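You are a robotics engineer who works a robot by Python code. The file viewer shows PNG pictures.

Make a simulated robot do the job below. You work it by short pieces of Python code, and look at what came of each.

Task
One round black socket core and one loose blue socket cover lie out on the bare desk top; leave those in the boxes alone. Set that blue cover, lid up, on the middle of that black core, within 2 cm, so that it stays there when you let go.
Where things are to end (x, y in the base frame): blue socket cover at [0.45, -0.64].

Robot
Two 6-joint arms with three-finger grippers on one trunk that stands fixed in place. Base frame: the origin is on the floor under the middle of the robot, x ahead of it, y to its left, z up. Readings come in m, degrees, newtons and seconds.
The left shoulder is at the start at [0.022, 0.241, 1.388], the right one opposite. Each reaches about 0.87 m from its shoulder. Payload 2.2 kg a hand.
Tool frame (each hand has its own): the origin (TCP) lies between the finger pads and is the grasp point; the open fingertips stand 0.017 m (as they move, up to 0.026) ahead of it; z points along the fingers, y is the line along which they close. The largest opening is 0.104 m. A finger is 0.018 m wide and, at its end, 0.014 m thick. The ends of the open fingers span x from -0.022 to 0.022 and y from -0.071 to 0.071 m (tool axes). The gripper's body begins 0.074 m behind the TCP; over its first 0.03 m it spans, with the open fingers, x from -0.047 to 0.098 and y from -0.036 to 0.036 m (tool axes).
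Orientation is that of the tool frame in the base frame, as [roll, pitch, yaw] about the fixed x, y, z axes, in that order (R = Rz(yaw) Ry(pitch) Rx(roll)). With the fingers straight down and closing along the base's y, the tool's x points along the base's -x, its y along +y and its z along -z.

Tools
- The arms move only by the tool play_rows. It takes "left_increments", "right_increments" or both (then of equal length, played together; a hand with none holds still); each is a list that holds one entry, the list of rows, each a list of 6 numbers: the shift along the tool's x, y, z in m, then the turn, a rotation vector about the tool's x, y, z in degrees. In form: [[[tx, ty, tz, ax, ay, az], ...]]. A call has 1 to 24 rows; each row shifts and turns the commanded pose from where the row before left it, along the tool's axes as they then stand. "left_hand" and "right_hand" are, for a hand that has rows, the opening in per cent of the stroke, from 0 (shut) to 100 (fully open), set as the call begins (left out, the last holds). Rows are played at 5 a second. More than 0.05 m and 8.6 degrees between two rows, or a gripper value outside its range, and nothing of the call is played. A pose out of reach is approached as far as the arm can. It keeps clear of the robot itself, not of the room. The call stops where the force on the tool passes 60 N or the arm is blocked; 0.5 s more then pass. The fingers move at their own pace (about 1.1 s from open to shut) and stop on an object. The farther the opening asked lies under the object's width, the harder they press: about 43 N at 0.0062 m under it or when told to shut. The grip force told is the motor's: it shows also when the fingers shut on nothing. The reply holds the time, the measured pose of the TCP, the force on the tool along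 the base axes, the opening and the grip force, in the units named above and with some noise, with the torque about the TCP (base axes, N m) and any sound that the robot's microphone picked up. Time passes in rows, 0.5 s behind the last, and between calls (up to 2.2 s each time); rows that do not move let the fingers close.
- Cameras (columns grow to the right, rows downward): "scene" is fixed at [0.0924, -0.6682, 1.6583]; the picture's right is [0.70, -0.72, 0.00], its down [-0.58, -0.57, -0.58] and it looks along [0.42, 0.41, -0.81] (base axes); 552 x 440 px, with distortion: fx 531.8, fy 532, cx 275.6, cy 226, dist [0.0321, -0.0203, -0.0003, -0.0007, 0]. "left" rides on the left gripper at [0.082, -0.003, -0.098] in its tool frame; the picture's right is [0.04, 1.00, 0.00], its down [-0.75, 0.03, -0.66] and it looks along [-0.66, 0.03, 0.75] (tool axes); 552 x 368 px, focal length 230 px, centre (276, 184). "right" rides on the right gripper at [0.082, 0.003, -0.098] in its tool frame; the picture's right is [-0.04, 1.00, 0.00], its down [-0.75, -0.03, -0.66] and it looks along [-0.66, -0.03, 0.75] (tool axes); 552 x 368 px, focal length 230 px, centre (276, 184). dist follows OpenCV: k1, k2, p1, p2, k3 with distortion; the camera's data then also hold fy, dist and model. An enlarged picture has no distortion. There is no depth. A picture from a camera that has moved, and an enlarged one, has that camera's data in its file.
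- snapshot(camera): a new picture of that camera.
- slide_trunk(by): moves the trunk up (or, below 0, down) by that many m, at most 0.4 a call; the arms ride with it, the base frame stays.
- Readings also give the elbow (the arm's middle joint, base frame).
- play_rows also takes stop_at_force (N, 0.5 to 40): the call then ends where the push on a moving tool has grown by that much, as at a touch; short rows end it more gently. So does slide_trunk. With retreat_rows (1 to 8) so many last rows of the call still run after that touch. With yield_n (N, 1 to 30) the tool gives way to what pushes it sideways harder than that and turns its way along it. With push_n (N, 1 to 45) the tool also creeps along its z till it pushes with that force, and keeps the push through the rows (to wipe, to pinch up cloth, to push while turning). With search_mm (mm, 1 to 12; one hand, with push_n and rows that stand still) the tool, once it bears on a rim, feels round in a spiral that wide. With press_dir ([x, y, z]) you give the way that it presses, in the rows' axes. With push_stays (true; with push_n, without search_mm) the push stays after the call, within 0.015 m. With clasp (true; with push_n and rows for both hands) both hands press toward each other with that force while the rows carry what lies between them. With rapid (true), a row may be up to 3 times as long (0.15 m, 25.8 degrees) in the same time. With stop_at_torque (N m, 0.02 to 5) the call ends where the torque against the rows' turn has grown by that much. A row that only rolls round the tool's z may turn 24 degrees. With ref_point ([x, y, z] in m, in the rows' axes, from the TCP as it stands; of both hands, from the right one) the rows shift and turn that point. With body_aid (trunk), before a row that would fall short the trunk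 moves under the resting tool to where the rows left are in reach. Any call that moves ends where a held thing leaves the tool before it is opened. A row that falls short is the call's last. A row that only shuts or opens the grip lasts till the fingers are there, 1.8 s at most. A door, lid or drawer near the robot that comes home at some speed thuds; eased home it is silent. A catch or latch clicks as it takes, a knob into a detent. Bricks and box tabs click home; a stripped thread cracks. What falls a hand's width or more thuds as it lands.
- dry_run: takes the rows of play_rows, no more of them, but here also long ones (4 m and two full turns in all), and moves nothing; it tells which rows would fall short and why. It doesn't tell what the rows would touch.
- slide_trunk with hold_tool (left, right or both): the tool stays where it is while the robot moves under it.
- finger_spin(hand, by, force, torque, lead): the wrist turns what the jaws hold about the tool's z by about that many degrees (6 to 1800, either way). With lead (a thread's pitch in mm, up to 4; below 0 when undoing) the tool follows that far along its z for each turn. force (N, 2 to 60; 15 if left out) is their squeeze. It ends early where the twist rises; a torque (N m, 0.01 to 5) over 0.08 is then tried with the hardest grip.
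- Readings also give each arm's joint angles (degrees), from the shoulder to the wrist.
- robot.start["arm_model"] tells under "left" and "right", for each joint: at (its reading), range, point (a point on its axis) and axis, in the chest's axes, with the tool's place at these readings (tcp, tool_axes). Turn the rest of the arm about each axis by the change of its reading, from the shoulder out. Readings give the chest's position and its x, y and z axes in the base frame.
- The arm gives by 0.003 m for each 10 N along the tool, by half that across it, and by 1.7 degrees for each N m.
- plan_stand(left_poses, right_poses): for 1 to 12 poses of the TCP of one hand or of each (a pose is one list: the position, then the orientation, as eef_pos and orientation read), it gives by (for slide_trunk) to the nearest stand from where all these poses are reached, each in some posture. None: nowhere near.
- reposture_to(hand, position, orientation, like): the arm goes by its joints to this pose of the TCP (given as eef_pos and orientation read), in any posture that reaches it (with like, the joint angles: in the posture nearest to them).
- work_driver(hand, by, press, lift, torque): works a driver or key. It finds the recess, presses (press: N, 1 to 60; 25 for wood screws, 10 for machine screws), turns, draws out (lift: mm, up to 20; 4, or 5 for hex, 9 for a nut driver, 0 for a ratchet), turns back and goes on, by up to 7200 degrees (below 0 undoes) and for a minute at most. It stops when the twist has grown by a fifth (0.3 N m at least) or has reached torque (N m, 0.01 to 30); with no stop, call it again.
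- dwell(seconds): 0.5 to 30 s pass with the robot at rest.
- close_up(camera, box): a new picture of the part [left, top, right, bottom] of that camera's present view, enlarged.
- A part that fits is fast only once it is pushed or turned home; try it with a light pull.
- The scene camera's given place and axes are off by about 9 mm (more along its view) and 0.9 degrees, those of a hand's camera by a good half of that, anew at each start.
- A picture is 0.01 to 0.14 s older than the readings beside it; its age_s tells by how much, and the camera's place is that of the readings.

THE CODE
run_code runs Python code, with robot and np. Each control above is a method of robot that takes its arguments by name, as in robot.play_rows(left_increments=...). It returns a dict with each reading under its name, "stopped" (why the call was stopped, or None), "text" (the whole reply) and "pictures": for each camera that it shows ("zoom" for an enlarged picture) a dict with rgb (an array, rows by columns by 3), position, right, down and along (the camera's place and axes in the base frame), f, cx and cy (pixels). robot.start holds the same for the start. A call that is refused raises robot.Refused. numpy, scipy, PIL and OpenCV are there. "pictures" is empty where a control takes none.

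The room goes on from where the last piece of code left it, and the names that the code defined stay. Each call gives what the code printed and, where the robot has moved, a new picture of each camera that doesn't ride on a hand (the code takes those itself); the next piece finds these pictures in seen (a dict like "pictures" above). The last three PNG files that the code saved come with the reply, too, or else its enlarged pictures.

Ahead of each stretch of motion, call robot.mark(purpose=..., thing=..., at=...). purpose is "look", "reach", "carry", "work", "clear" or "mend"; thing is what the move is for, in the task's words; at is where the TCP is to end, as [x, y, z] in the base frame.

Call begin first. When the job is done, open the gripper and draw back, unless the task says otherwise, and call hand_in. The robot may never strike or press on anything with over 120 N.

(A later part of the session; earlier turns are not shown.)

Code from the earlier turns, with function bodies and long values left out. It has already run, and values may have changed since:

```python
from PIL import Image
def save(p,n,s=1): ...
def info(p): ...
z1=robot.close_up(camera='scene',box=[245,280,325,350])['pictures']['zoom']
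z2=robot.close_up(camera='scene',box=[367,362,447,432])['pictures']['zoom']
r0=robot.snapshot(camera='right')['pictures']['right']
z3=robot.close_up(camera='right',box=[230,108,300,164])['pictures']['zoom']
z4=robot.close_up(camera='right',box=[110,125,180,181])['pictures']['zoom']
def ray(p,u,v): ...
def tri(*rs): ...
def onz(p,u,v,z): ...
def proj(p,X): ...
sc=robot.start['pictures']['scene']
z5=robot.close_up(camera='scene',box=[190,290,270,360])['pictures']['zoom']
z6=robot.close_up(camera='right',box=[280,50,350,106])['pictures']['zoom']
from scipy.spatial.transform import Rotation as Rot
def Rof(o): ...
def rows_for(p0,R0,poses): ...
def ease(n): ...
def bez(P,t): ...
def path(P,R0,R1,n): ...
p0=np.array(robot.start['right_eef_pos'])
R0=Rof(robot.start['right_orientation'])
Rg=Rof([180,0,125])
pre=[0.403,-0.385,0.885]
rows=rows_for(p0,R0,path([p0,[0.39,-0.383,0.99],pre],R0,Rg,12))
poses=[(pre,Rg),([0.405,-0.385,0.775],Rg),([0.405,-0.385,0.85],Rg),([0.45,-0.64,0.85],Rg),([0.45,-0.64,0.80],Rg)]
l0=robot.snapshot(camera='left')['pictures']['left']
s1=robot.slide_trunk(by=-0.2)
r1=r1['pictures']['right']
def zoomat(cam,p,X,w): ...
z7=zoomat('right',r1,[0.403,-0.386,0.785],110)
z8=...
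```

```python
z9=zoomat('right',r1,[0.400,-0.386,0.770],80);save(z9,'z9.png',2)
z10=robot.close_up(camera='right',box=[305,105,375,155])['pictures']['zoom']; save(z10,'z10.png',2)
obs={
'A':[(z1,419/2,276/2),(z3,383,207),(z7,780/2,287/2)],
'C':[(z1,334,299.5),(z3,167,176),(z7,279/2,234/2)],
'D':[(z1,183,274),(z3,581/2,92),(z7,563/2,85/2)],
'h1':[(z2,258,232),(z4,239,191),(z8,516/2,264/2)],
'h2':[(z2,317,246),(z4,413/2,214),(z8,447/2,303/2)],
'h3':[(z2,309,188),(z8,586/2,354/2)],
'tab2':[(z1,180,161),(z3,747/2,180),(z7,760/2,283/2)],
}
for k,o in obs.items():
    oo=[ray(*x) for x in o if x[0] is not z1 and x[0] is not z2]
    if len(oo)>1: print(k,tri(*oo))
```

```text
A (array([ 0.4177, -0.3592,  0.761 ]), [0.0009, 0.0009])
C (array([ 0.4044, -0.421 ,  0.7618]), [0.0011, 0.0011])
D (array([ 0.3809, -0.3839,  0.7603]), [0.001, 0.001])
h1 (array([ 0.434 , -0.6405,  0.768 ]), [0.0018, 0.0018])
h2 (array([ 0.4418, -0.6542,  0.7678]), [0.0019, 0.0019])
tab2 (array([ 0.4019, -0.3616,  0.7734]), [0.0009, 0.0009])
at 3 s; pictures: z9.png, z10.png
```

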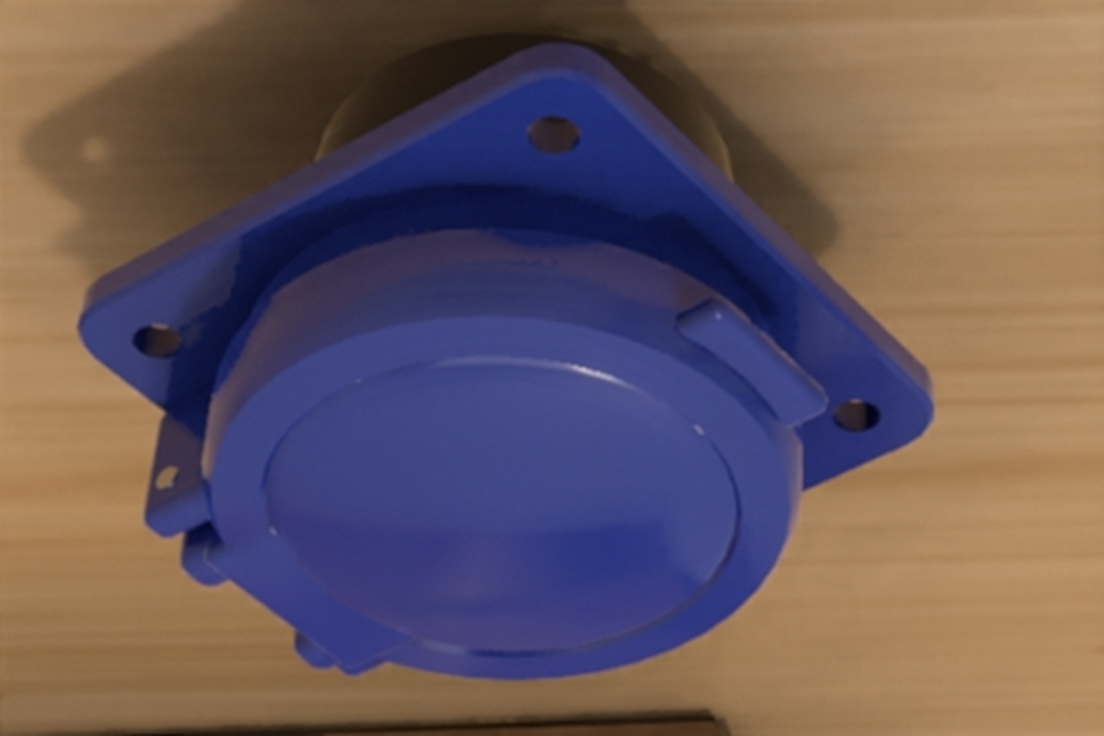

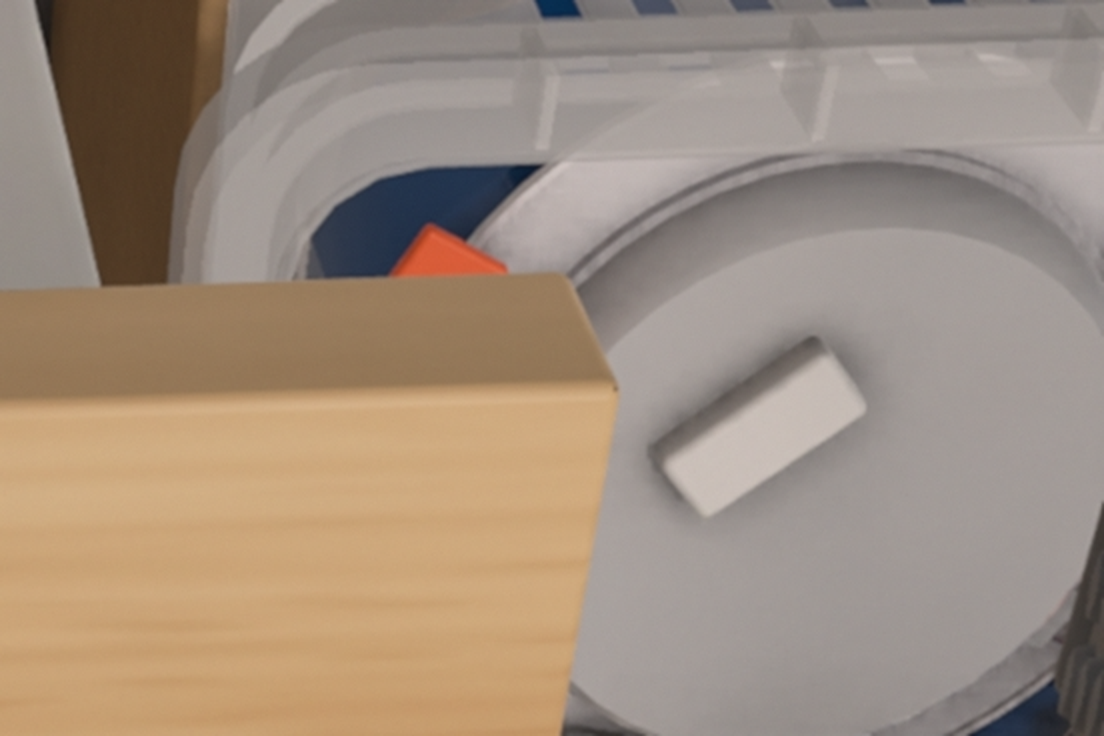

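```python
from scipy.optimize import least_squares
obs['corner']=[(z5,309/2,219),(z6,293,305/2),(z10,616/2,388/2)]
obs['A'].append((z9,855/2,415/2));obs['C'].append((z9,157/2,341/2));obs['D'].append((z9,553/2,134/2))
def key(p): return tuple(np.round(p['position'],2))
SK=key(sc)
def corr(p,x):
    M=np.stack([p['right'],p['down'],p['along']],1)
    q=dict(p);q['position']=p['position']+M@x[:3]
    M=M@Rot.from_rotvec(x[3:6]).as_matrix()
    q['right'],q['down'],q['along']=M.T
    return q
def vid(p,views):
    for i,v in enumerate(views):
        if np.linalg.norm(v-p['position'])<0.004: return i
    return None
def bundle(obs,extra=None):
    names=list(obs);views=[np.array(sc['position'])]
    for o in obs.values():
        for p,_,_ in o:
            if vid(p,views) is None: views.append(np.array(p['position']))
    nv=len(views)
    X0=np.concatenate([np.zeros(6+6*nv)]+[tri(*[ray(*x) for x in obs[n]])[0] for n in names])
    def cam(p,x):
        i=vid(p,views)
        if i==0: return corr(p,x[6:12])
        return corr(p,x[:6]+(x[6+6*i:12+6*i] if i is not None else 0))
    def res(x):
        P=dict(zip(names,x[6+6*nv:].reshape(-1,3)))
        r=[x[:3]/0.003,x[3:6]/np.radians(0.35),x[6:9]/np.array([.006,.006,.01]),x[9:12]/np.radians(0.6)]
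        for i in range(1,nv): r+=[x[6+6*i:9+6*i]/0.0005,x[9+6*i:12+6*i]/np.radians(0.1)]
        for n in names:
            for p,u,v in obs[n]: r.append((proj(cam(p,x),P[n])-[u,v])/1.0)
        r.append(np.array([P['A'][2]-P['C'][2],P['A'][2]-P['D'][2],P['h1'][2]-P['h2'][2],P['h1'][2]-P['h3'][2]])/0.0002)
        if extra: r.append(extra(P))
        return np.concatenate(r)
    s=least_squares(res,X0,x_scale=0.001)
    C=np.linalg.inv(s.jac.T@s.jac);sd=np.sqrt(np.diag(C))
    P=dict(zip(names,s.x[6+6*nv:].reshape(-1,3)))
    print('cost',s.cost,'mount',s.x[:3].round(4),np.degrees(s.x[3:6]).round(2),'scene',s.x[6:9].round(4),np.degrees(s.x[9:12]).round(2))
    for n,d in zip(names,sd[6+6*nv:].reshape(-1,3)): print(n,P[n].round(4),d.round(4))
    return P,(lambda p:cam(p,s.x))
P,cam=bundle(obs)
cc=(P['A']+P['C'])/2;kc=(P['h1']+P['h2']+P['h3'])/3
print(cc,kc,np.linalg.norm(P['A']-P['D']),np.linalg.norm(P['C']-P['D']))
print(np.degrees(np.arctan2(*(P['A']-P['D'])[[1,0]])),np.degrees(np.arctan2(*(P['D']-P['C'])[[1,0]])))
def fitcirc(p,pts,c):
    q=cam(p)
    f=lambda x:[np.linalg.norm(onz(q,u/2,v/2,x[0])[:2]-c[:2])-x[1] for u,v in pts]
    s=least_squares(f,[c[2],0.02]);return s.x.round(4),np.round(s.fun,4)
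print('stub bottom',fitcirc(z9,[(345,100),(400,58),(460,38),(520,33),(620,50),(680,88),(720,135)],cc))
print('lid ring',fitcirc(z9,[(264,490),(358,381),(500,357),(610,377),(700,430),(739,515),(640,630),(520,654),(400,635)],cc))
print('lid outer',fitcirc(z9,[(212,490),(300,368),(480,315),(620,335),(790,520),(700,630),(520,678)],cc))
print('core bottom',fitcirc(z8,[(570,39),(620,32),(700,46),(780,82),(830,120),(853,155)],kc))
print('core top',fitcirc(z8,[(364,250),(400,215),(480,211),(600,245),(700,305),(732,355),(700,390),(640,398),(520,375),(420,322)],kc))
print('core step',fitcirc(z8,[(377,197),(420,165),(490,156),(600,177),(700,222),(770,285),(783,320)],kc))
for u,v in [(82,322),(560,68),(932,405),(300,205),(750,215),(860,466)]:
    X=onz(cam(z9),u/2,v/2,cc[2])-cc;a=(P['A']-P['D']);a/=np.linalg.norm(a);print(round(X@a,4),round(np.cross(a,X)[2],4))
```

```text
cost 6.5971497665575445 mount [ 0.001  -0.0002  0.0003] [ 0.31 -0.07 -0.17] scene [ 0.0026  0.0016 -0.0086] [-0.78  0.03  0.33]
A [ 0.4117 -0.3586  0.7644] [0.0033 0.0033 0.0034]
C [ 0.3996 -0.4196  0.7644] [0.0032 0.0033 0.0034]
D [ 0.3752 -0.3829  0.7644] [0.0032 0.0032 0.0034]
h1 [ 0.432  -0.6392  0.7677] [0.0035 0.0035 0.0037]
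h2 [ 0.4397 -0.6526  0.7677] [0.0036 0.0035 0.0037]
h3 [ 0.4507 -0.6421  0.7677] [0.0036 0.0035 0.0037]
tab2 [ 0.3964 -0.3611  0.7763] [0.0032 0.0032 0.0034]
corner [ 0.3044 -0.295   0.7375] [0.0033 0.0033 0.0037]
[ 0.4056161  -0.38908103  0.76439772] [ 0.44080179 -0.64464573  0.76766725] 0.04382679486488962 0.04403665193506533
33.73277314440944 123.52311186494404
stub bottom (array([0.7403, 0.0195]), array([ 0.    , -0.    , -0.    , -0.0001,  0.0002, -0.0001,  0.    ]))
lid ring (array([0.7792, 0.0201]), array([-0.0001, -0.0001, -0.0001, -0.    ,  0.0002,  0.0002,  0.0001,
        0.    , -0.0002]))
lid outer (array([0.7787, 0.0244]), array([ 0.0001, -0.0007,  0.0001,  0.0002,  0.0004, -0.0003,  0.0001]))
core bottom (array([0.7392, 0.0201]), array([-0.0033, -0.0017, -0.0002,  0.001 ,  0.0019,  0.0023]))
core top (array([0.7664, 0.0194]), array([-0.0027, -0.0021, -0.0014, -0.0007,  0.0015,  0.0031,  0.0031,
        0.0022, -0.0002, -0.0028]))
core step (array([0.7599, 0.0213]), array([-0.0019, -0.0025, -0.0017, -0.0007,  0.0007,  0.0025,  0.0036]))
-0.0277 -0.0257
-0.0275 0.0272
0.0248 0.0284
-0.0277 -0.0005
-0.0046 0.0296
0.0281 0.0183
at 3 s; pictures: none, as the robot has not moved
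```

```python
def fitfree(p,pts,z,s2=2):
    q=cam(p);X=np.array([onz(q,u/s2,v/s2,z)[:2] for u,v in pts])
    s=least_squares(lambda x:np.linalg.norm(X-x[:2],axis=1)-x[2],list(X.mean(0))+[0.02]);return s.x.round(4),np.round(s.fun,4)
coretop=[(364,250),(400,215),(480,211),(600,245),(700,305),(732,355),(700,390),(640,398),(520,375),(420,322)]
print('core',fitfree(z8,coretop,kc[2]))
print('box2 foot',onz(cam(z8),0,214,0.739),onz(cam(z8),440,200,0.739),'box1 foot',onz(cam(z7),340,253,0.739))
def pose(s): return np.array(s['right_eef_pos']),Rof(s['right_orientation'])
def show(s): print({k:s[k] for k in s if k.startswith('right') or k in('stopped','clock','sound','sounds')}); print(s['text'].splitlines()[-2:])
p,R=pose(s1)
Rg=Rof([180,0,123.6]);pre=np.array([0.4056,-0.389,0.825])
rows=rows_for(p,R,path([p,[0.39,-0.386,0.86],pre],R,Rg,11))
d=robot.dry_run(right_increments=[rows])['text'];print(d)
if 'every row' in d:
    robot.mark(purpose='reach',thing='blue socket cover',at=pre.tolist())
    s2=robot.play_rows(right_increments=[rows],right_hand=80);show(s2)
    st2=robot.snapshot(camera='right');r2=st2['pictures']['right'];save(r2,'r2.png',2);print(info(r2))
    z11=zoomat('right',r2,cc,150);save(z11,'z11.png',2)
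    print(proj(r2,kc))
    z12=zoomat('right',r2,kc,90);save(z12,'z12.png',2)
```

```text
core (array([ 0.441 , -0.6405,  0.0191]), array([ 0.0004,  0.0007,  0.0003, -0.0009, -0.0005,  0.0005,  0.0005,
        0.0002, -0.0003, -0.0009]))
box2 foot [ 0.50768641 -0.7862831   0.739     ] [ 0.50468714 -0.65032108  0.739     ] box1 foot [ 0.49423826 -0.37513342  0.739     ]
right hand would fall short: row 6 (row 6: joint 5 at its end (1 is at the shoulder); short by 0.007 m and 3.0 degrees; another posture of the arm reaches the last pose; with body_aid the robot looks for a place from which the rows are in reach)
at 3 s; pictures: scene
```

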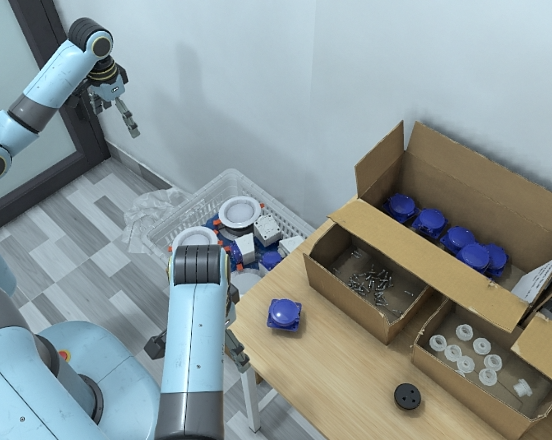

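```python
am=robot.start['arm_model']['right']
def fk(q,s):
    Rm=np.eye(3);t=np.zeros(3);el=None
    for i in range(7):
        a=np.array(am['axis'][i]);c=np.array(am['point'][i])
        if i==3: el=Rm@c+t
        if np.linalg.norm(a)<.5: continue
        Ri=Rot.from_rotvec(a/np.linalg.norm(a)*np.radians(q[i]-am['at'][i])).as_matrix()
        t=t+Rm@(c-Ri@c);Rm=Rm@Ri
    Cm=np.array(s['chest axes']).T;cp=np.array(s['chest position'])
    return cp+Cm@(Rm@am['tcp']+t),Rot.from_matrix(Cm@Rm@np.array(am['tool_axes']).T),cp+Cm@el
q1=np.array(s1['right_joint angles']);print(fk(q1,s1)[0],fk(q1,s1)[1].as_euler('xyz',degrees=True),fk(q1,s1)[2])
idx=[0,1,3,4,5,6]
def ik(p,R,q,s):
    def f(x):
        qq=np.zeros(7);qq[idx]=x;a,b,_=fk(qq,s)
        return np.r_[(a-p)*1000,(R.inv()*b).as_rotvec(degrees=True)*3]
    r=least_squares(f,np.array(q)[idx]);qq=np.zeros(7);qq[idx]=r.x;return qq,r.cost
def trace(poses,q,s):
    for a,b in poses:
        q,c=ik(np.array(a),b,q,s);print(np.round(a,3),q.round(0),round(c,2),fk(q,s)[2].round(3))
    return q
q=trace(path([p,[0.39,-0.386,0.86],pre],R,Rg,11),q1,s1)
q=trace([([0.4056,-0.389,z],Rg) for z in (0.80,0.77,0.80,0.82)]+[([0.42,y,0.825],Rg) for y in (-0.43,-0.48,-0.55,-0.6)]+[([0.441,-0.641,z],Rof([180,0,170])) for z in (0.82,0.797,0.85,0.9)],q,s1)
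```

```text
[ 0.27223496 -0.36232857  0.85397839] [-1.79968565e+02  2.09708575e-02  1.79977512e+02] [ 0.03204728 -0.5702597   1.08468963]
[ 0.278 -0.362  0.853] [-13.  69.   0. 138.  63. -94.  45.] 0.0 [ 0.029 -0.561  1.058]
[ 0.291 -0.365  0.854] [  -8.   62.    0.  135.   62. -100.   44.] 0.0 [ 0.032 -0.546  1.026]
[ 0.311 -0.369  0.854] [  -3.   56.    0.  132.   59. -106.   45.] 0.0 [ 0.043 -0.525  0.991]
[ 0.333 -0.374  0.854] [   2.   49.    0.  128.   55. -112.   46.] 0.0 [ 0.06  -0.502  0.964]
[ 0.355 -0.378  0.851] [   7.   45.    0.  123.   51. -115.   49.] 0.0 [ 0.078 -0.482  0.944]
[ 0.374 -0.382  0.847] [  10.   41.    0.  119.   47. -117.   53.] 0.0 [ 0.094 -0.466  0.932]
[ 0.388 -0.385  0.842] [  12.   38.    0.  116.   44. -118.   58.] 0.0 [ 0.105 -0.454  0.925]
[ 0.397 -0.387  0.836] [  13.   37.    0.  113.   42. -118.   62.] 0.0 [ 0.112 -0.446  0.92 ]
[ 0.402 -0.388  0.83 ] [  14.   35.    0.  112.   40. -117.   66.] 0.0 [ 0.115 -0.44   0.917]
[ 0.405 -0.389  0.826] [  14.   35.    0.  111.   39. -117.   69.] 0.0 [ 0.115 -0.438  0.916]
[ 0.406 -0.389  0.825] [  14.   35.    0.  111.   39. -117.   69.] 0.0 [ 0.116 -0.437  0.915]
[ 0.406 -0.389  0.8  ] [  12.   33.    0.  109.   36. -114.   67.] 0.0 [ 0.108 -0.428  0.907]
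[ 0.406 -0.389  0.77 ] [  10.   31.    0.  106.   33. -110.   65.] 0.0 [ 0.1   -0.418  0.898]
[ 0.406 -0.389  0.8  ] [  12.   33.    0.  109.   36. -114.   67.] 0.0 [ 0.108 -0.428  0.907]
[ 0.406 -0.389  0.82 ] [  14.   34.    0.  110.   38. -116.   69.] 0.0 [ 0.114 -0.435  0.913]
[ 0.42  -0.43   0.825] [  16.   40.    0.  104.   43. -113.   66.] 0.0 [ 0.12  -0.461  0.936]
[ 0.42  -0.48   0.825] [  15.   47.    0.   99.   49. -107.   63.] 0.0 [ 0.111 -0.493  0.964]
[ 0.42  -0.55   0.825] [  15.   54.    0.   89.   54. -101.   55.] 0.0 [ 0.106 -0.519  0.996]
[ 0.42  -0.6    0.825] [ 18.  56.   0.  80.  55. -98.  48.] 0.0 [ 0.111 -0.527  1.01 ]
[ 0.441 -0.641  0.82 ] [ 28.  52.   0.  65.  47. -98. -10.] 0.0 [ 0.151 -0.513  1.009]
[ 0.441 -0.641  0.797] [ 28.  51.   0.  62.  45. -95. -11.] 0.0 [ 0.153 -0.507  1.001]
[ 0.441 -0.641  0.85 ] [  29.   54.    0.   68.   48. -101.   -8.] 0.0 [ 0.15  -0.52   1.019]
[ 0.441 -0.641  0.9  ] [  32.   57.    0.   71.   50. -107.   -7.] 0.0 [ 0.153 -0.529  1.037]
at 3 s; pictures: none, as the robot has not moved
```

```python
Rpre=Rot.from_rotvec([0,-np.radians(6),0])*Rg
print(Rpre.apply([0,0,1]))
pre=np.array([0.4025,-0.389,0.820])
poses=path([p,[0.39,-0.386,0.852],pre],R,Rpre,11)
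trace(poses,q1,s1)
rows=rows_for(p,R,poses)
d=robot.dry_run(right_increments=[rows])['text'];print(d)
if 'every row' in d:
    robot.mark(purpose='reach',thing='blue socket cover',at=pre.tolist())
    s2=robot.play_rows(right_increments=[rows],right_hand=80);show(s2)
    st2=robot.snapshot(camera='right');r2=st2['pictures']['right'];save(r2,'r2.png',2);print(info(r2));print(st2['text'])
    z11=zoomat('right',r2,cc,170);save(z11,'z11.png',2)
    print(proj(r2,kc))
    z12=zoomat('right',r2,kc,90);save(z12,'z12.png',2)
```

```text
[ 1.04528463e-01  6.93889390e-17 -9.94521895e-01]
[ 0.278 -0.362  0.853] [-13.  69.   0. 138.  63. -93.  45.] 0.0 [ 0.029 -0.562  1.06 ]
[ 0.291 -0.365  0.853] [ -9.  64.   0. 135.  62. -98.  45.] 0.0 [ 0.031 -0.549  1.032]
[ 0.311 -0.369  0.852] [  -5.   58.    0.  132.   59. -103.   45.] 0.0 [ 0.039 -0.531  1.   ]
[ 0.333 -0.374  0.85 ] [  -0.   52.    0.  128.   56. -107.   47.] 0.0 [ 0.052 -0.512  0.974]
[ 0.354 -0.378  0.846] [   4.   48.    0.  124.   52. -110.   51.] 0.0 [ 0.066 -0.495  0.955]
[ 0.373 -0.382  0.842] [   6.   44.    0.  121.   49. -110.   55.] 0.0 [ 0.077 -0.481  0.943]
[ 0.386 -0.385  0.836] [   8.   42.    0.  118.   46. -110.   60.] 0.0 [ 0.085 -0.47   0.934]
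[ 0.395 -0.387  0.83 ] [   9.   40.    0.  117.   44. -110.   65.] 0.0 [ 0.088 -0.463  0.929]
[ 0.4   -0.388  0.825] [   9.   39.    0.  116.   42. -109.   69.] 0.0 [ 0.089 -0.459  0.925]
[ 0.402 -0.389  0.821] [   9.   39.    0.  115.   41. -108.   72.] 0.0 [ 0.089 -0.456  0.923]
[ 0.402 -0.389  0.82 ] [   9.   39.    0.  115.   41. -108.   73.] 0.0 [ 0.089 -0.456  0.923]
every row is in reach
{'stopped': None, 'clock': 5.6, 'right_eef_pos': [0.4026, -0.3891, 0.8199], 'right_orientation': [175.1, 3.1, 123.3], 'right_force': [-0.6, 0.0, -0.5], 'right_moment': [0.01, 0.0, 0.03], 'right_width': 0.0827, 'right_finger_force': 0.0, 'right_joint angles': [8.5, 39.0, 0.0, 115.0, 41.5, -108.1, 72.9], 'right_elbow': [0.0891, -0.4586, 0.9238], "right joints allow a turn about the tool's z of": [100.0, -240.0]}
['chest position: [0.0165, -0.0003, 1.1882]', 'chest axes: [[0.9978, 0.0, -0.0658], [0.0, 1.0, 0.0001], [0.0658, -0.0001, 0.9978]]']
{'position': array([ 0.351 , -0.3208,  0.9116]), 'right': array([0.8523, 0.516 , 0.086 ]), 'down': array([ 0.3212, -0.6459,  0.6926]), 'along': array([ 0.4129, -0.5626, -0.7162]), 'f': 230.3, 'cx': 276.0, 'cy': 184.0, 'age_s': 0.042}
taken
[202.45435792 282.82462405]
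at 6 s; pictures: scene, r2.png, z11.png, z12.png
```

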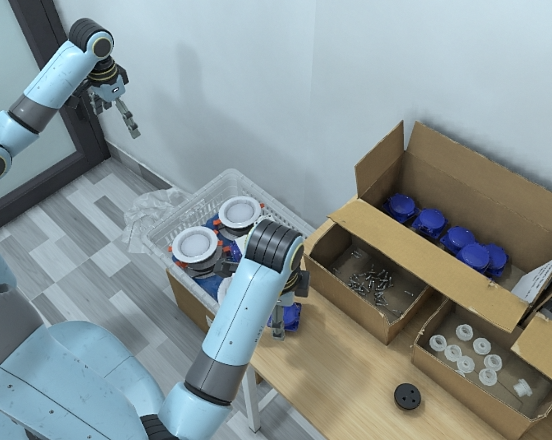

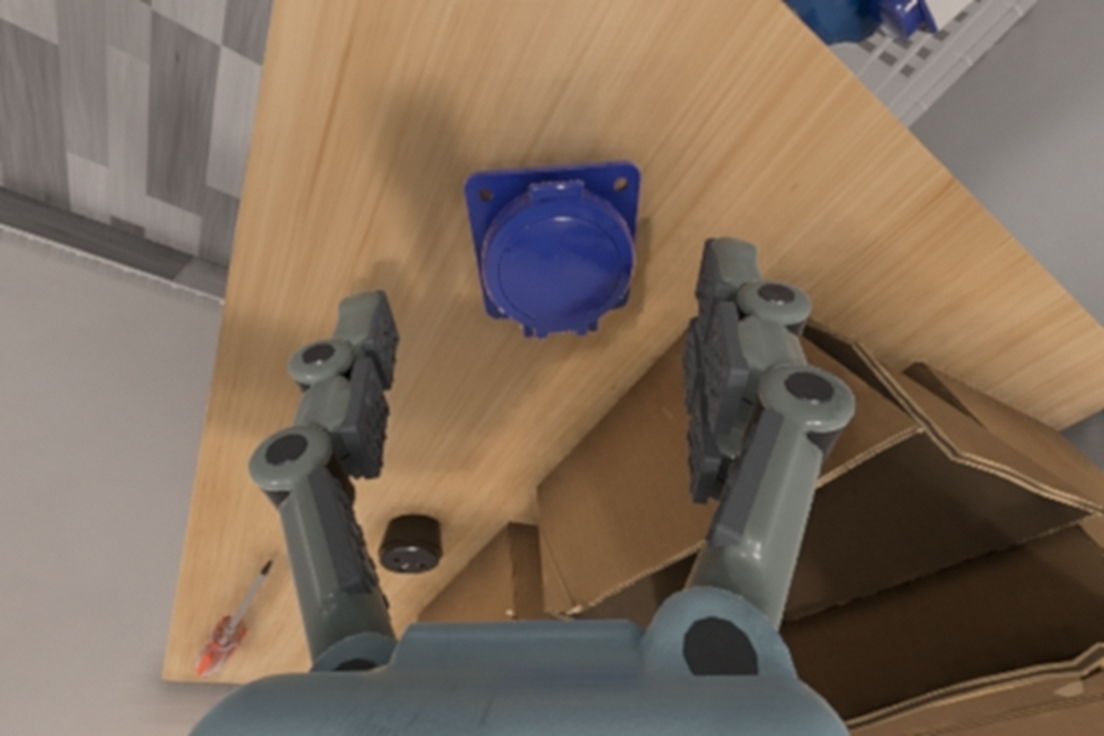

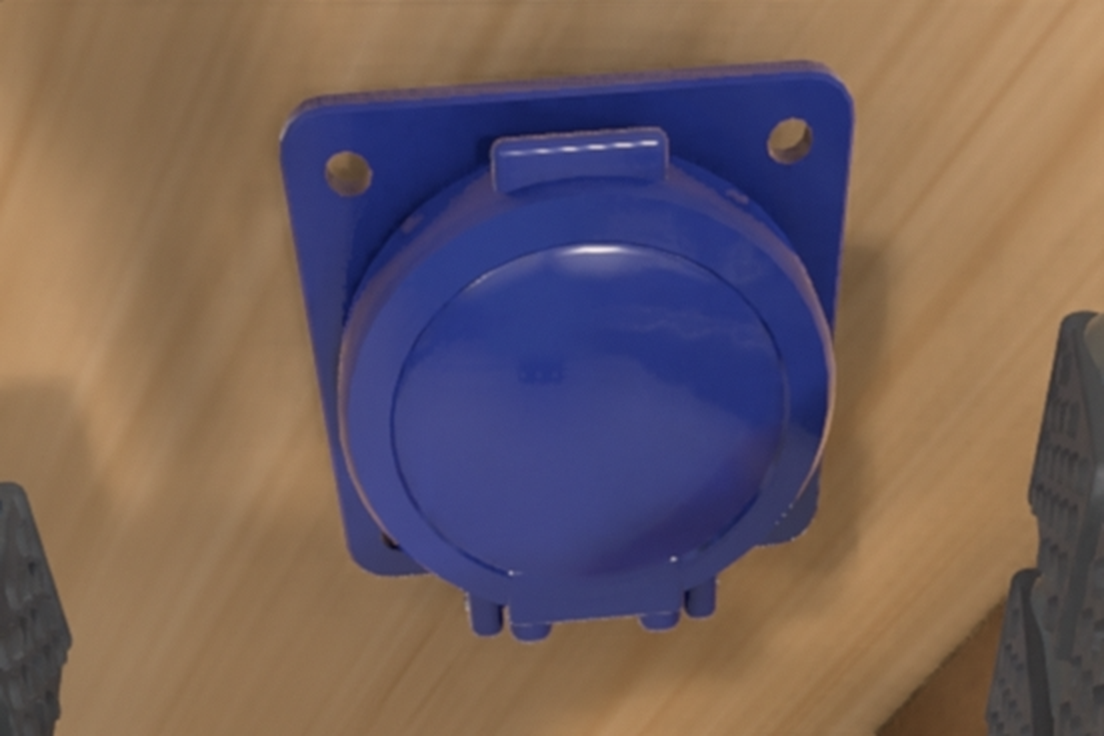

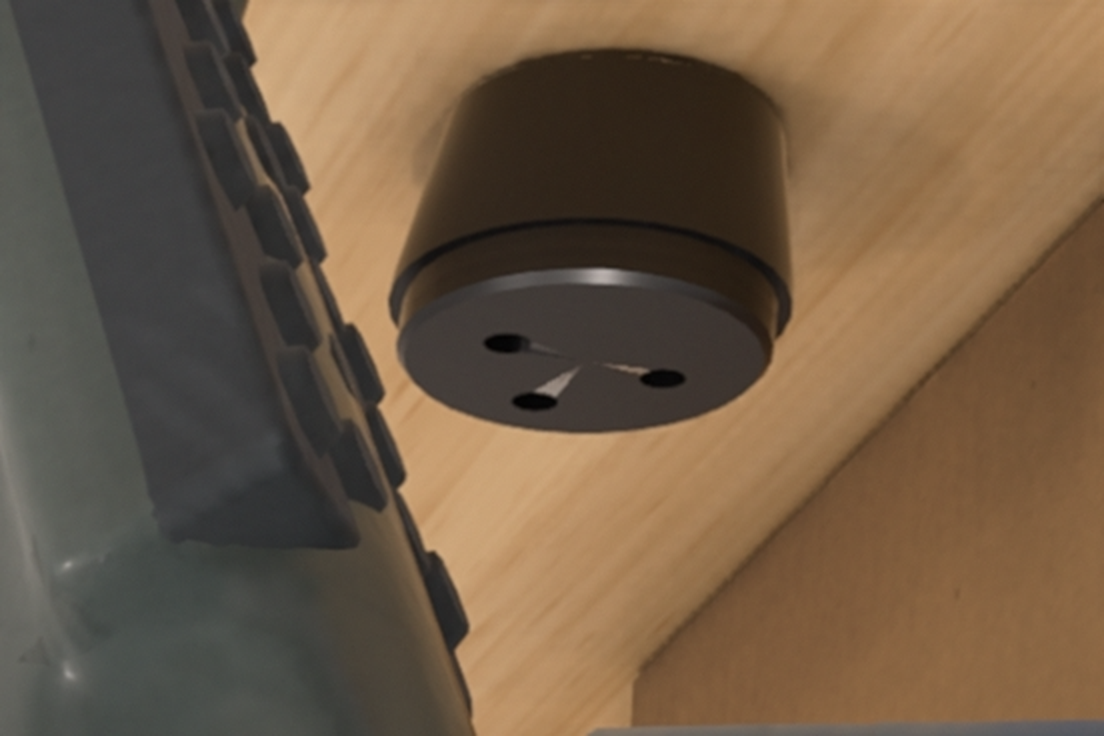

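```python
obs['A'].append((z11,790/2,141/2));obs['D'].append((z11,349/2,174/2))
obs['h1'].append((z12,507/2,343/2));obs['h2'].append((z12,535/2,401/2));obs['h3'].append((z12,662/2,378/2))
obs.pop('tab2')
P,cam=bundle(obs)
cc=(P['A']+P['C'])/2;kc=(P['h1']+P['h2']+P['h3'])/3
print(cc,kc,np.linalg.norm(P['A']-P['D']),np.linalg.norm(P['C']-P['D']))
print(np.degrees(np.arctan2(*(P['A']-P['D'])[[1,0]])),np.degrees(np.arctan2(*(P['D']-P['C'])[[1,0]])))
ct12=[(401,350),(440,311),(510,289),(590,283),(680,294),(740,323),(768,358),(740,395),(670,423),(590,432),(500,424),(430,395)]
print('core',fitfree(z8,coretop,kc[2]),fitfree(z12,ct12,kc[2]),onz(cam(z12),586/2,361/2,kc[2]))
print('stub bottom',fitcirc(z9,[(345,100),(400,58),(460,38),(520,33),(620,50),(680,88),(720,135)],cc))
ring11=[(392,425),(430,315),(510,260),(600,242),(700,265),(765,330),(788,410),(755,505),(440,535)]
print('ring',fitcirc(z11,ring11,cc))
```

```text
cost 7.39297982558232 mount [0.0021 0.0025 0.0023] [ 0.14  0.08 -0.19] scene [ 0.0038  0.0014 -0.0062] [-0.57  0.05  0.22]
A [ 0.4162 -0.3566  0.765 ] [0.0012 0.0012 0.0032]
C [ 0.404  -0.4178  0.7651] [0.0011 0.0011 0.0032]
D [ 0.3796 -0.3811  0.765 ] [0.0011 0.0011 0.0032]
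h1 [ 0.4366 -0.6371  0.7683] [0.0013 0.0015 0.0033]
h2 [ 0.4443 -0.6505  0.7683] [0.0013 0.0015 0.0033]
h3 [ 0.4554 -0.64    0.7683] [0.0013 0.0015 0.0033]
corner [ 0.309  -0.293   0.7372] [0.0014 0.0013 0.0035]
[ 0.41011061 -0.38720192  0.76505683] [ 0.44544144 -0.64253073  0.76833713] 0.044027789303885505 0.04406487164298703
33.74341925969958 123.66082838941807
core (array([ 0.4457, -0.6384,  0.0191]), array([ 0.0004,  0.0007,  0.0004, -0.0009, -0.0006,  0.0004,  0.0005,
        0.0003, -0.0003, -0.001 ])) (array([ 0.446 , -0.6385,  0.0194]), array([ 0.0004,  0.    , -0.0002, -0.0002,  0.0001, -0.0002,  0.0006,
       -0.    , -0.0002, -0.0002,  0.0001, -0.0001])) [ 0.44605983 -0.63859846  0.76833713]
stub bottom (array([0.7409, 0.0195]), array([ 0.    , -0.    , -0.    , -0.0001,  0.0002, -0.0001,  0.    ]))
ring (array([0.7802, 0.0204]), array([-0.0001,  0.0004,  0.0001, -0.0001, -0.    , -0.0003, -0.    ,
        0.0003, -0.0001]))
at 6 s; pictures: none, as the robot has not moved
```

```python
K=np.array([0.446,-0.6385,0.7683])
p,R=pose(s2)
Rg=Rof([180,0,123.7]);G=np.array([0.4101,-0.3872,0.7715])
poses=path([p,[0.409,-0.3872,0.798],G],R,Rg,7)
rows=rows_for(p,R,poses)
d=robot.dry_run(right_increments=[rows])['text'];print(d)
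if 'every row' in d:
    robot.mark(purpose='reach',thing='blue socket cover',at=G.tolist())
    s3=robot.play_rows(right_increments=[rows]);show(s3)
    r3=robot.snapshot(camera='right')['pictures']['right'];save(r3,'r3.png',2)
    if s3['stopped'] is None and np.linalg.norm(s3['right_force'])<3 and np.linalg.norm(pose(s3)[0]-G)<0.003:
        s4=robot.play_rows(right_increments=[[[0]*6]],right_hand=48);show(s4)
        r4=robot.snapshot(camera='right')['pictures']['right'];save(r4,'r4.png',2)
```

```text
every row is in reach
{'stopped': None, 'clock': 7.4, 'right_eef_pos': [0.4103, -0.3885, 0.77], 'right_orientation': [179.9, 0.2, 123.8], 'right_force': [-0.3, -0.1, 0.0], 'right_moment': [0.03, 0.02, 0.01], 'right_width': 0.0827, 'right_finger_force': 0.1, 'right_joint angles': [11.0, 30.6, 0.0, 105.2, 32.4, -110.1, 64.3], 'right_elbow': [0.1057, -0.4157, 0.9], "right joints allow a turn about the tool's z of": [100.0, -230.0]}
['chest position: [0.0166, -0.0003, 1.1882]', 'chest axes: [[0.9978, 0.0, -0.0659], [0.0, 1.0, 0.0001], [0.0659, -0.0001, 0.9978]]']
{'stopped': None, 'clock': 8.9, 'right_eef_pos': [0.4105, -0.3881, 0.7697], 'right_orientation': [179.9, 0.2, 123.8], 'right_force': [-0.2, 0.3, -0.8], 'right_mean force': [-0.1, -0.27, 0.14], 'right_moment': [0.01, 0.0, 0.0], 'right_width': 0.0557, 'right_finger_force': 33.3, 'right_joint angles': [11.1, 30.4, 0.0, 105.2, 32.3, -110.1, 64.2], 'right_elbow': [0.1069, -0.4167, 0.8998], "right joints allow a turn about the tool's z of": [100.0, -230.0]}
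['chest position: [0.0166, -0.0003, 1.1882]', 'chest axes: [[0.9978, 0.0, -0.0659], [0.0, 1.0, 0.0001], [0.0659, -0.0001, 0.9978]]']
at 9 s; pictures: scene, r3.png, r4.png
```

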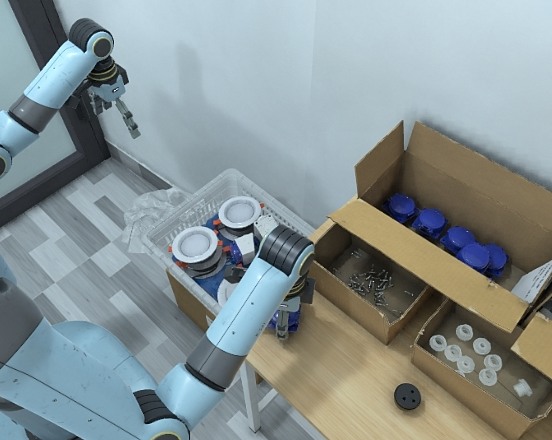

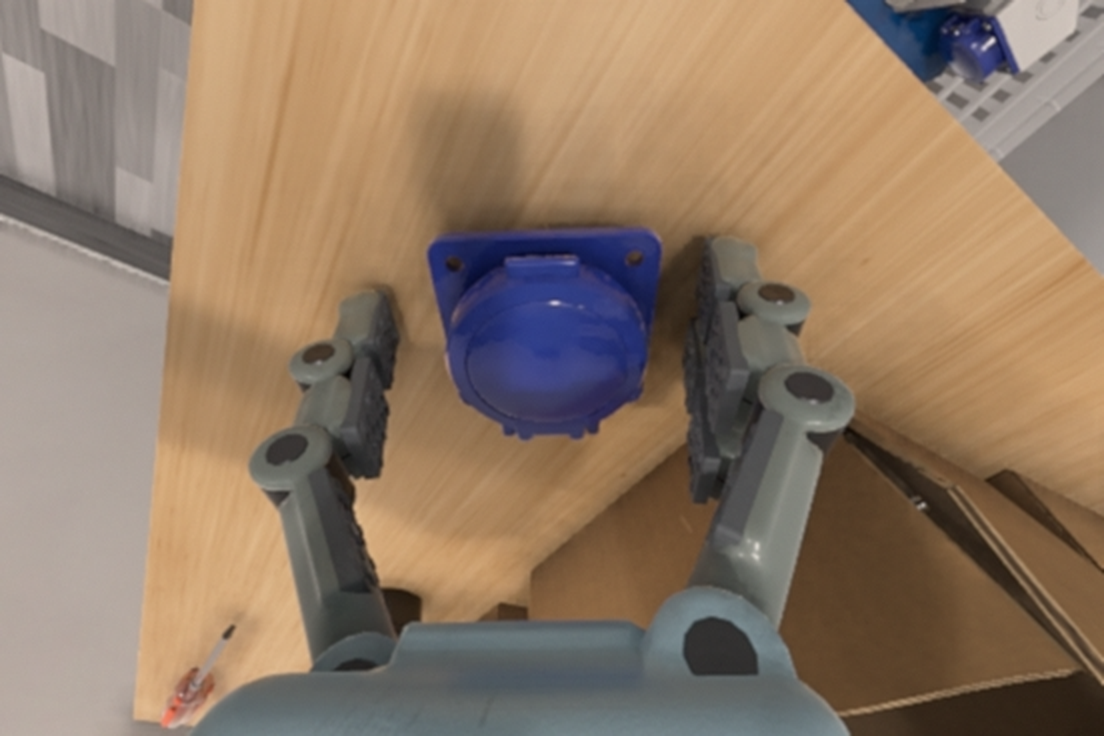

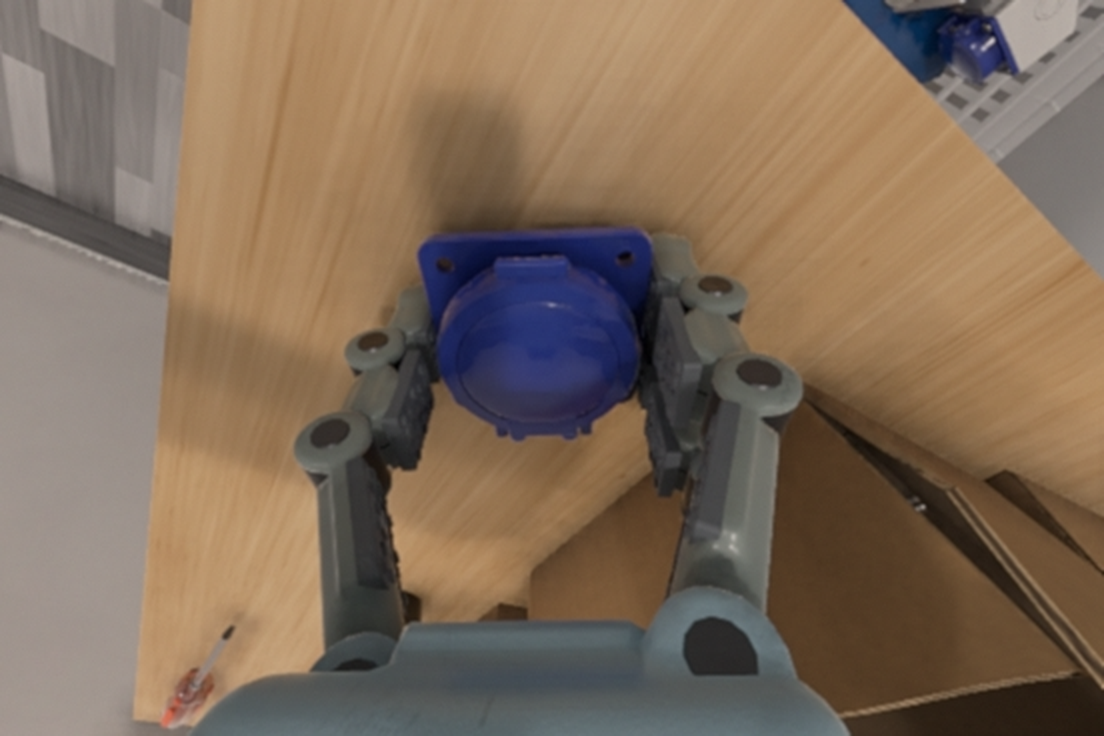

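```python
z13=zoomat('right',r4,cc,170);save(z13,'z13.png',2)
p,R=pose(s4)
Rp=Rof([180,0,160]);H=np.array([0.446,-0.6385,0.812])
poses=path([p,p+[0,0,0.065],[0.415,-0.48,0.828],[0.444,-0.63,0.842],H],R,Rp,15)
trace(poses,np.array(s4['right_joint angles']),s4)
rows=rows_for(p,R,poses);print(np.linalg.norm(np.array(rows)[:,:3],axis=1).round(3))
d=robot.dry_run(right_increments=[rows])['text'];print(d)
if 'every row' in d:
    robot.mark(purpose='carry',thing='blue socket cover',at=H.tolist())
    s5=robot.play_rows(right_increments=[rows]);show(s5)
    r5=robot.snapshot(camera='right')['pictures']['right']
    z14=zoomat('right',r5,H-[0,0,0.015],200);save(z14,'z14.png',2)
    z15=robot.close_up(camera='scene',box=[357,345,467,435])['pictures']['zoom'];save(z15,'z15.png',2)
```

```text
[ 0.411 -0.388  0.772] [  11.   30.    0.  105.   32. -110.   64.] 0.0 [ 0.105 -0.415  0.898]
[ 0.411 -0.389  0.78 ] [  12.   31.    0.  106.   33. -111.   63.] 0.0 [ 0.107 -0.419  0.9  ]
[ 0.411 -0.393  0.791] [  12.   33.    0.  107.   35. -112.   62.] 0.0 [ 0.109 -0.426  0.905]
[ 0.412 -0.402  0.802] [  13.   35.    0.  107.   38. -113.   61.] 0.0 [ 0.111 -0.438  0.914]
[ 0.413 -0.42   0.813] [  14.   39.    0.  106.   41. -112.   58.] 0.0 [ 0.112 -0.455  0.928]
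[ 0.416 -0.446  0.821] [  14.   43.    0.  103.   45. -110.   53.] 0.0 [ 0.111 -0.475  0.946]
[ 0.42  -0.48   0.827] [  15.   47.    0.   99.   49. -107.   47.] 0.0 [ 0.111 -0.494  0.965]
[ 0.426 -0.518  0.83 ] [  16.   51.    0.   93.   51. -104.   39.] 0.0 [ 0.113 -0.507  0.982]
[ 0.431 -0.556  0.83 ] [  19.   52.    0.   86.   52. -102.   29.] 0.0 [ 0.12  -0.513  0.993]
[ 0.437 -0.589  0.829] [  22.   53.    0.   79.   50. -101.   20.] 0.0 [ 0.13  -0.515  0.999]
[ 0.441 -0.613  0.826] [  25.   52.    0.   72.   48. -100.   12.] 0.0 [ 0.141 -0.513  1.003]
[ 0.444 -0.628  0.821] [ 27.  52.   0.  68.  47. -99.   6.] 0.0 [ 0.149 -0.511  1.005]
[ 0.445 -0.636  0.817] [ 29.  51.   0.  65.  46. -98.   2.] 0.0 [ 0.154 -0.509  1.005]
[ 0.446 -0.638  0.813] [ 29.  51.   0.  64.  45. -98.   0.] 0.0 [ 0.156 -0.508  1.005]
[ 0.446 -0.638  0.812] [ 29.  51.   0.  63.  45. -97.  -0.] 0.0 [ 0.157 -0.508  1.005]
[0.003 0.008 0.011 0.015 0.02  0.028 0.035 0.039 0.038 0.033 0.025 0.016
 0.009 0.004 0.001]
every row is in reach
{'stopped': None, 'clock': 12.3, 'right_eef_pos': [0.446, -0.639, 0.8131], 'right_orientation': [179.9, 0.1, 159.9], 'right_force': [-0.2, 0.0, 0.2], 'right_moment': [0.0, -0.02, 0.0], 'right_width': 0.0557, 'right_finger_force': 32.9, 'right_joint angles': [29.2, 51.1, 0.0, 63.5, 45.3, -97.5, -0.3], 'right_elbow': [0.1568, -0.5074, 1.0058], "right joints allow a turn about the tool's z of": [170.0, -170.0]}
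['chest position: [0.0166, -0.0005, 1.1882]', 'chest axes: [[0.9978, 0.0, -0.0659], [0.0, 1.0, 0.0002], [0.0659, -0.0002, 0.9978]]']
at 12 s; pictures: scene, z13.png, z14.png, z15.png
```

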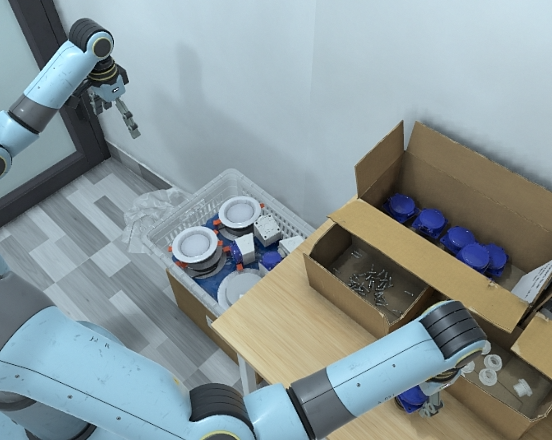

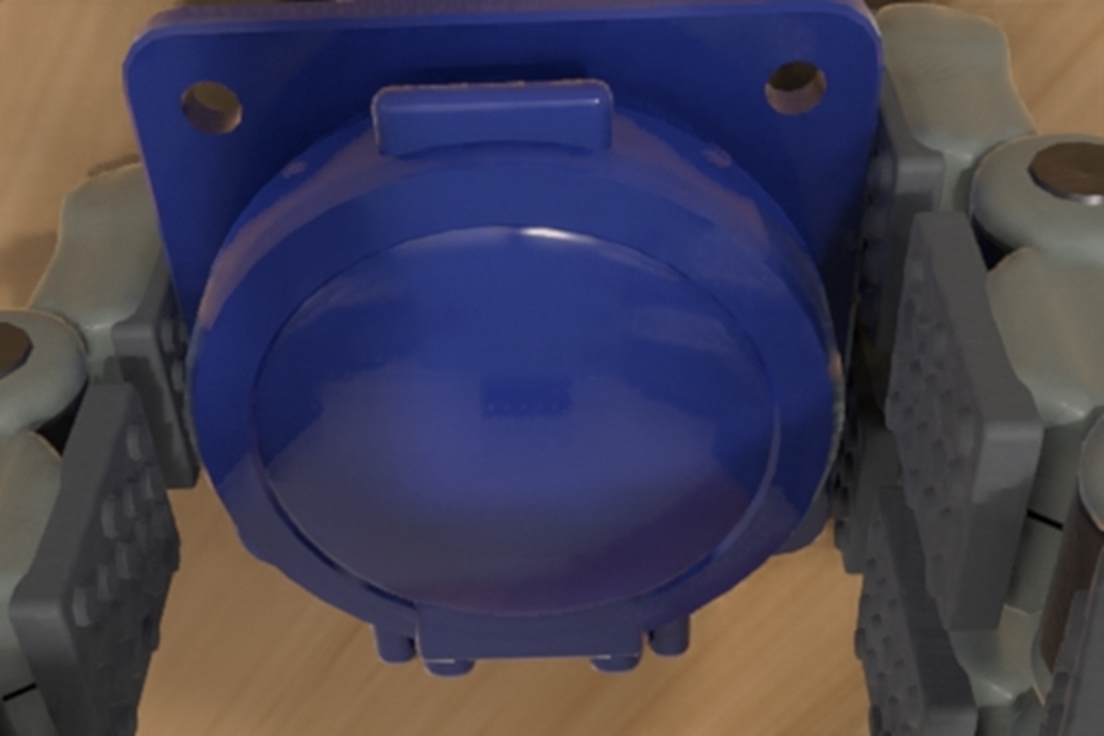

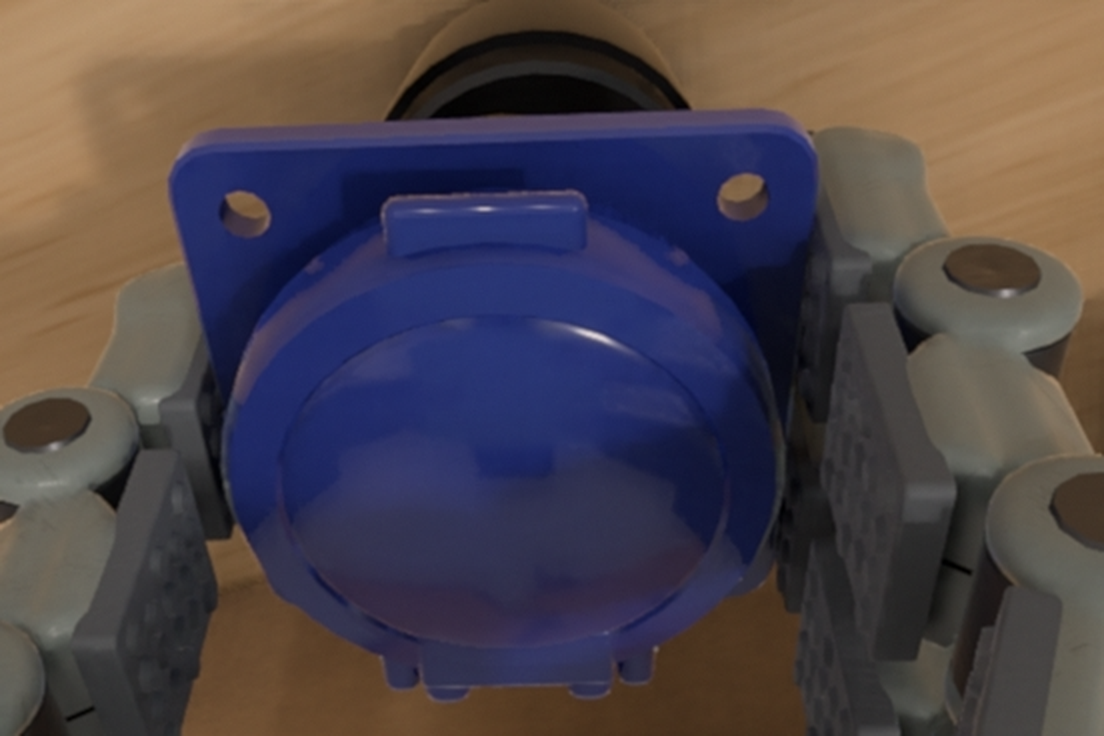

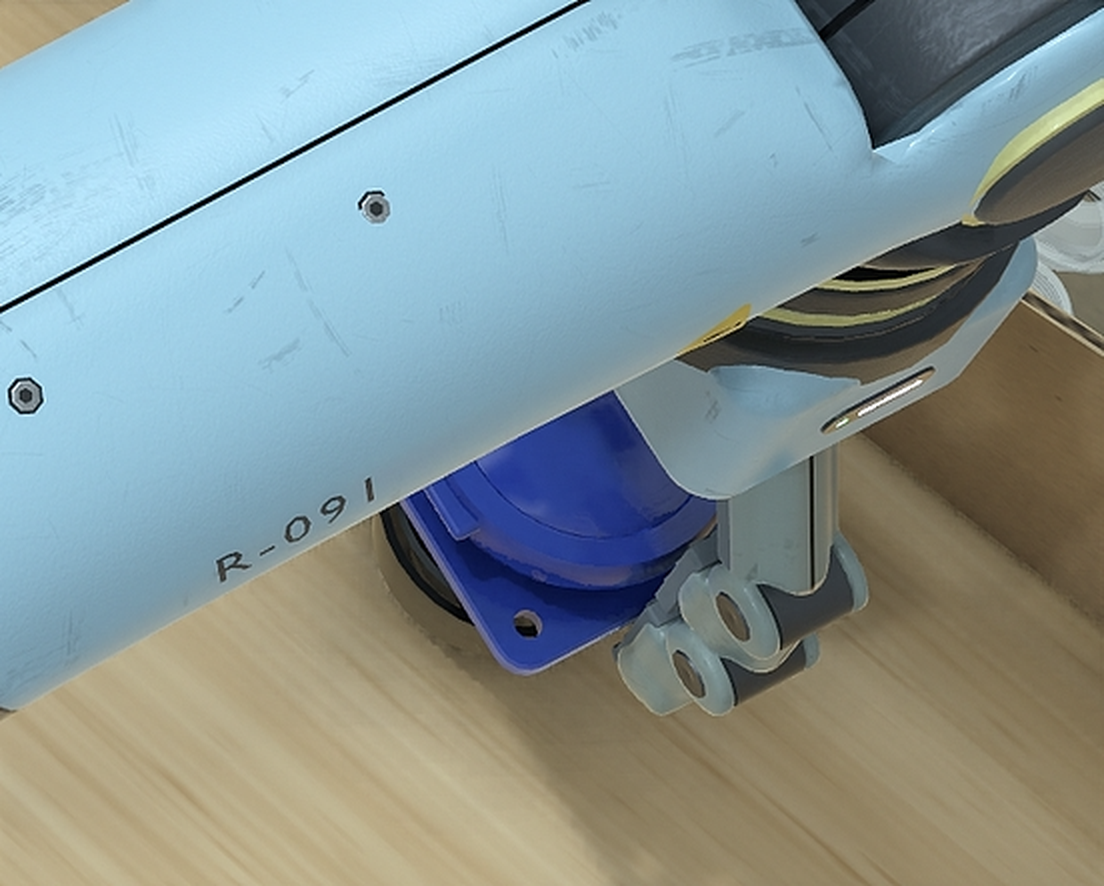

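```python
p,R=pose(s5)
def covercentre(z,a,d):
    q=cam(z)
    s=least_squares(lambda x:[np.linalg.norm(onz(q,a[0]/2,a[1]/2,x[0])-onz(q,d[0]/2,d[1]/2,x[0]))-0.04404],[0.79])
    A=onz(q,a[0]/2,a[1]/2,s.x[0]);D=onz(q,d[0]/2,d[1]/2,s.x[0])
    e=(A-D)/np.linalg.norm(A-D)
    return (A+D)/2+np.array([e[1],-e[0],0])*0.02202,np.degrees(np.arctan2(e[1],e[0]))
c4,a4=covercentre(z13,(796,87),(212,107));print(c4,a4,pose(s4)[1].inv().apply(c4-pose(s4)[0]))
c5,a5=covercentre(z14,(743,196),(245,214));print(c5,a5,R.inv().apply(c5-p))
ring14=[(279,490),(320,385),(400,335),(500,315),(600,333),(680,390),(725,490),(690,580),(320,580)]
print('ring',fitfree(z14,ring14,c5[2]+0.0151))
step8=[(377,197),(420,165),(490,156),(600,177),(700,222),(770,285),(783,320)]
step12=[(390,300),(420,260),(500,228),(590,217),(680,228),(760,262),(792,305)]
print(fitcirc(z8,step8,K),fitcirc(z12,step12,K))
zs,rs=fitcirc(z12,step12,K)[0]
step14=[(388,118),(420,78),(470,45),(540,30),(600,38),(650,66),(688,106)]
X=np.array([onz(cam(z14),u/2,v/2,zs)[:2] for u,v in step14])
s=least_squares(lambda x:np.linalg.norm(X-x,axis=1)-rs,K[:2]);print(s.x,s.fun.round(4),fitfree(z14,step14,zs))
K5=s.x
import cv2
def overlay(z,circs,n):
    im=cv2.resize(np.asarray(z['rgb']).astype('uint8'),None,fx=2,fy=2,interpolation=cv2.INTER_CUBIC)
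    for c,r,col in circs:
        t=np.linspace(0,2*np.pi,60);uv=proj(cam(z),np.array(c)+np.stack([r*np.cos(t),r*np.sin(t),0*t],1))*2
        for u,v in uv: cv2.circle(im,(int(u),int(v)),2,col,-1)
    Image.fromarray(im).save(n)
overlay(z14,[([K[0],K[1],zs],rs,(0,255,0)),([c5[0],c5[1],zs],rs,(255,0,0)),(c5-[0,0,0.0242],0.0195,(255,255,0))],'o.png')
```

```text
[ 0.40863785 -0.38653523  0.7649026 ] 33.91303854479632 [ 0.00235294 -0.0006853   0.00478803]
[ 0.44356733 -0.64013264  0.80917252] 69.93631455894335 [ 0.00190211 -0.00190651  0.00392085]
ring (array([ 0.4435, -0.6402,  0.0201]), array([ 0.    ,  0.    , -0.0001,  0.0001,  0.0002, -0.0002, -0.    ,
        0.0001, -0.    ]))
(array([0.7625, 0.022 ]), array([ 0.0001,  0.    ,  0.0004,  0.0001, -0.0002, -0.0003, -0.    ])) (array([0.7624, 0.0219]), array([ 0.    , -0.0003, -0.0002,  0.0003,  0.0001, -0.0002,  0.0002]))
[ 0.44680606 -0.6376263 ] [ 0.     -0.0001 -0.      0.      0.0002 -0.0001 -0.0001] (array([ 0.4466, -0.6376,  0.0217]), array([ 0.0001, -0.0001, -0.    , -0.    ,  0.0001, -0.0001, -0.    ]))
at 12 s; pictures: o.png
```

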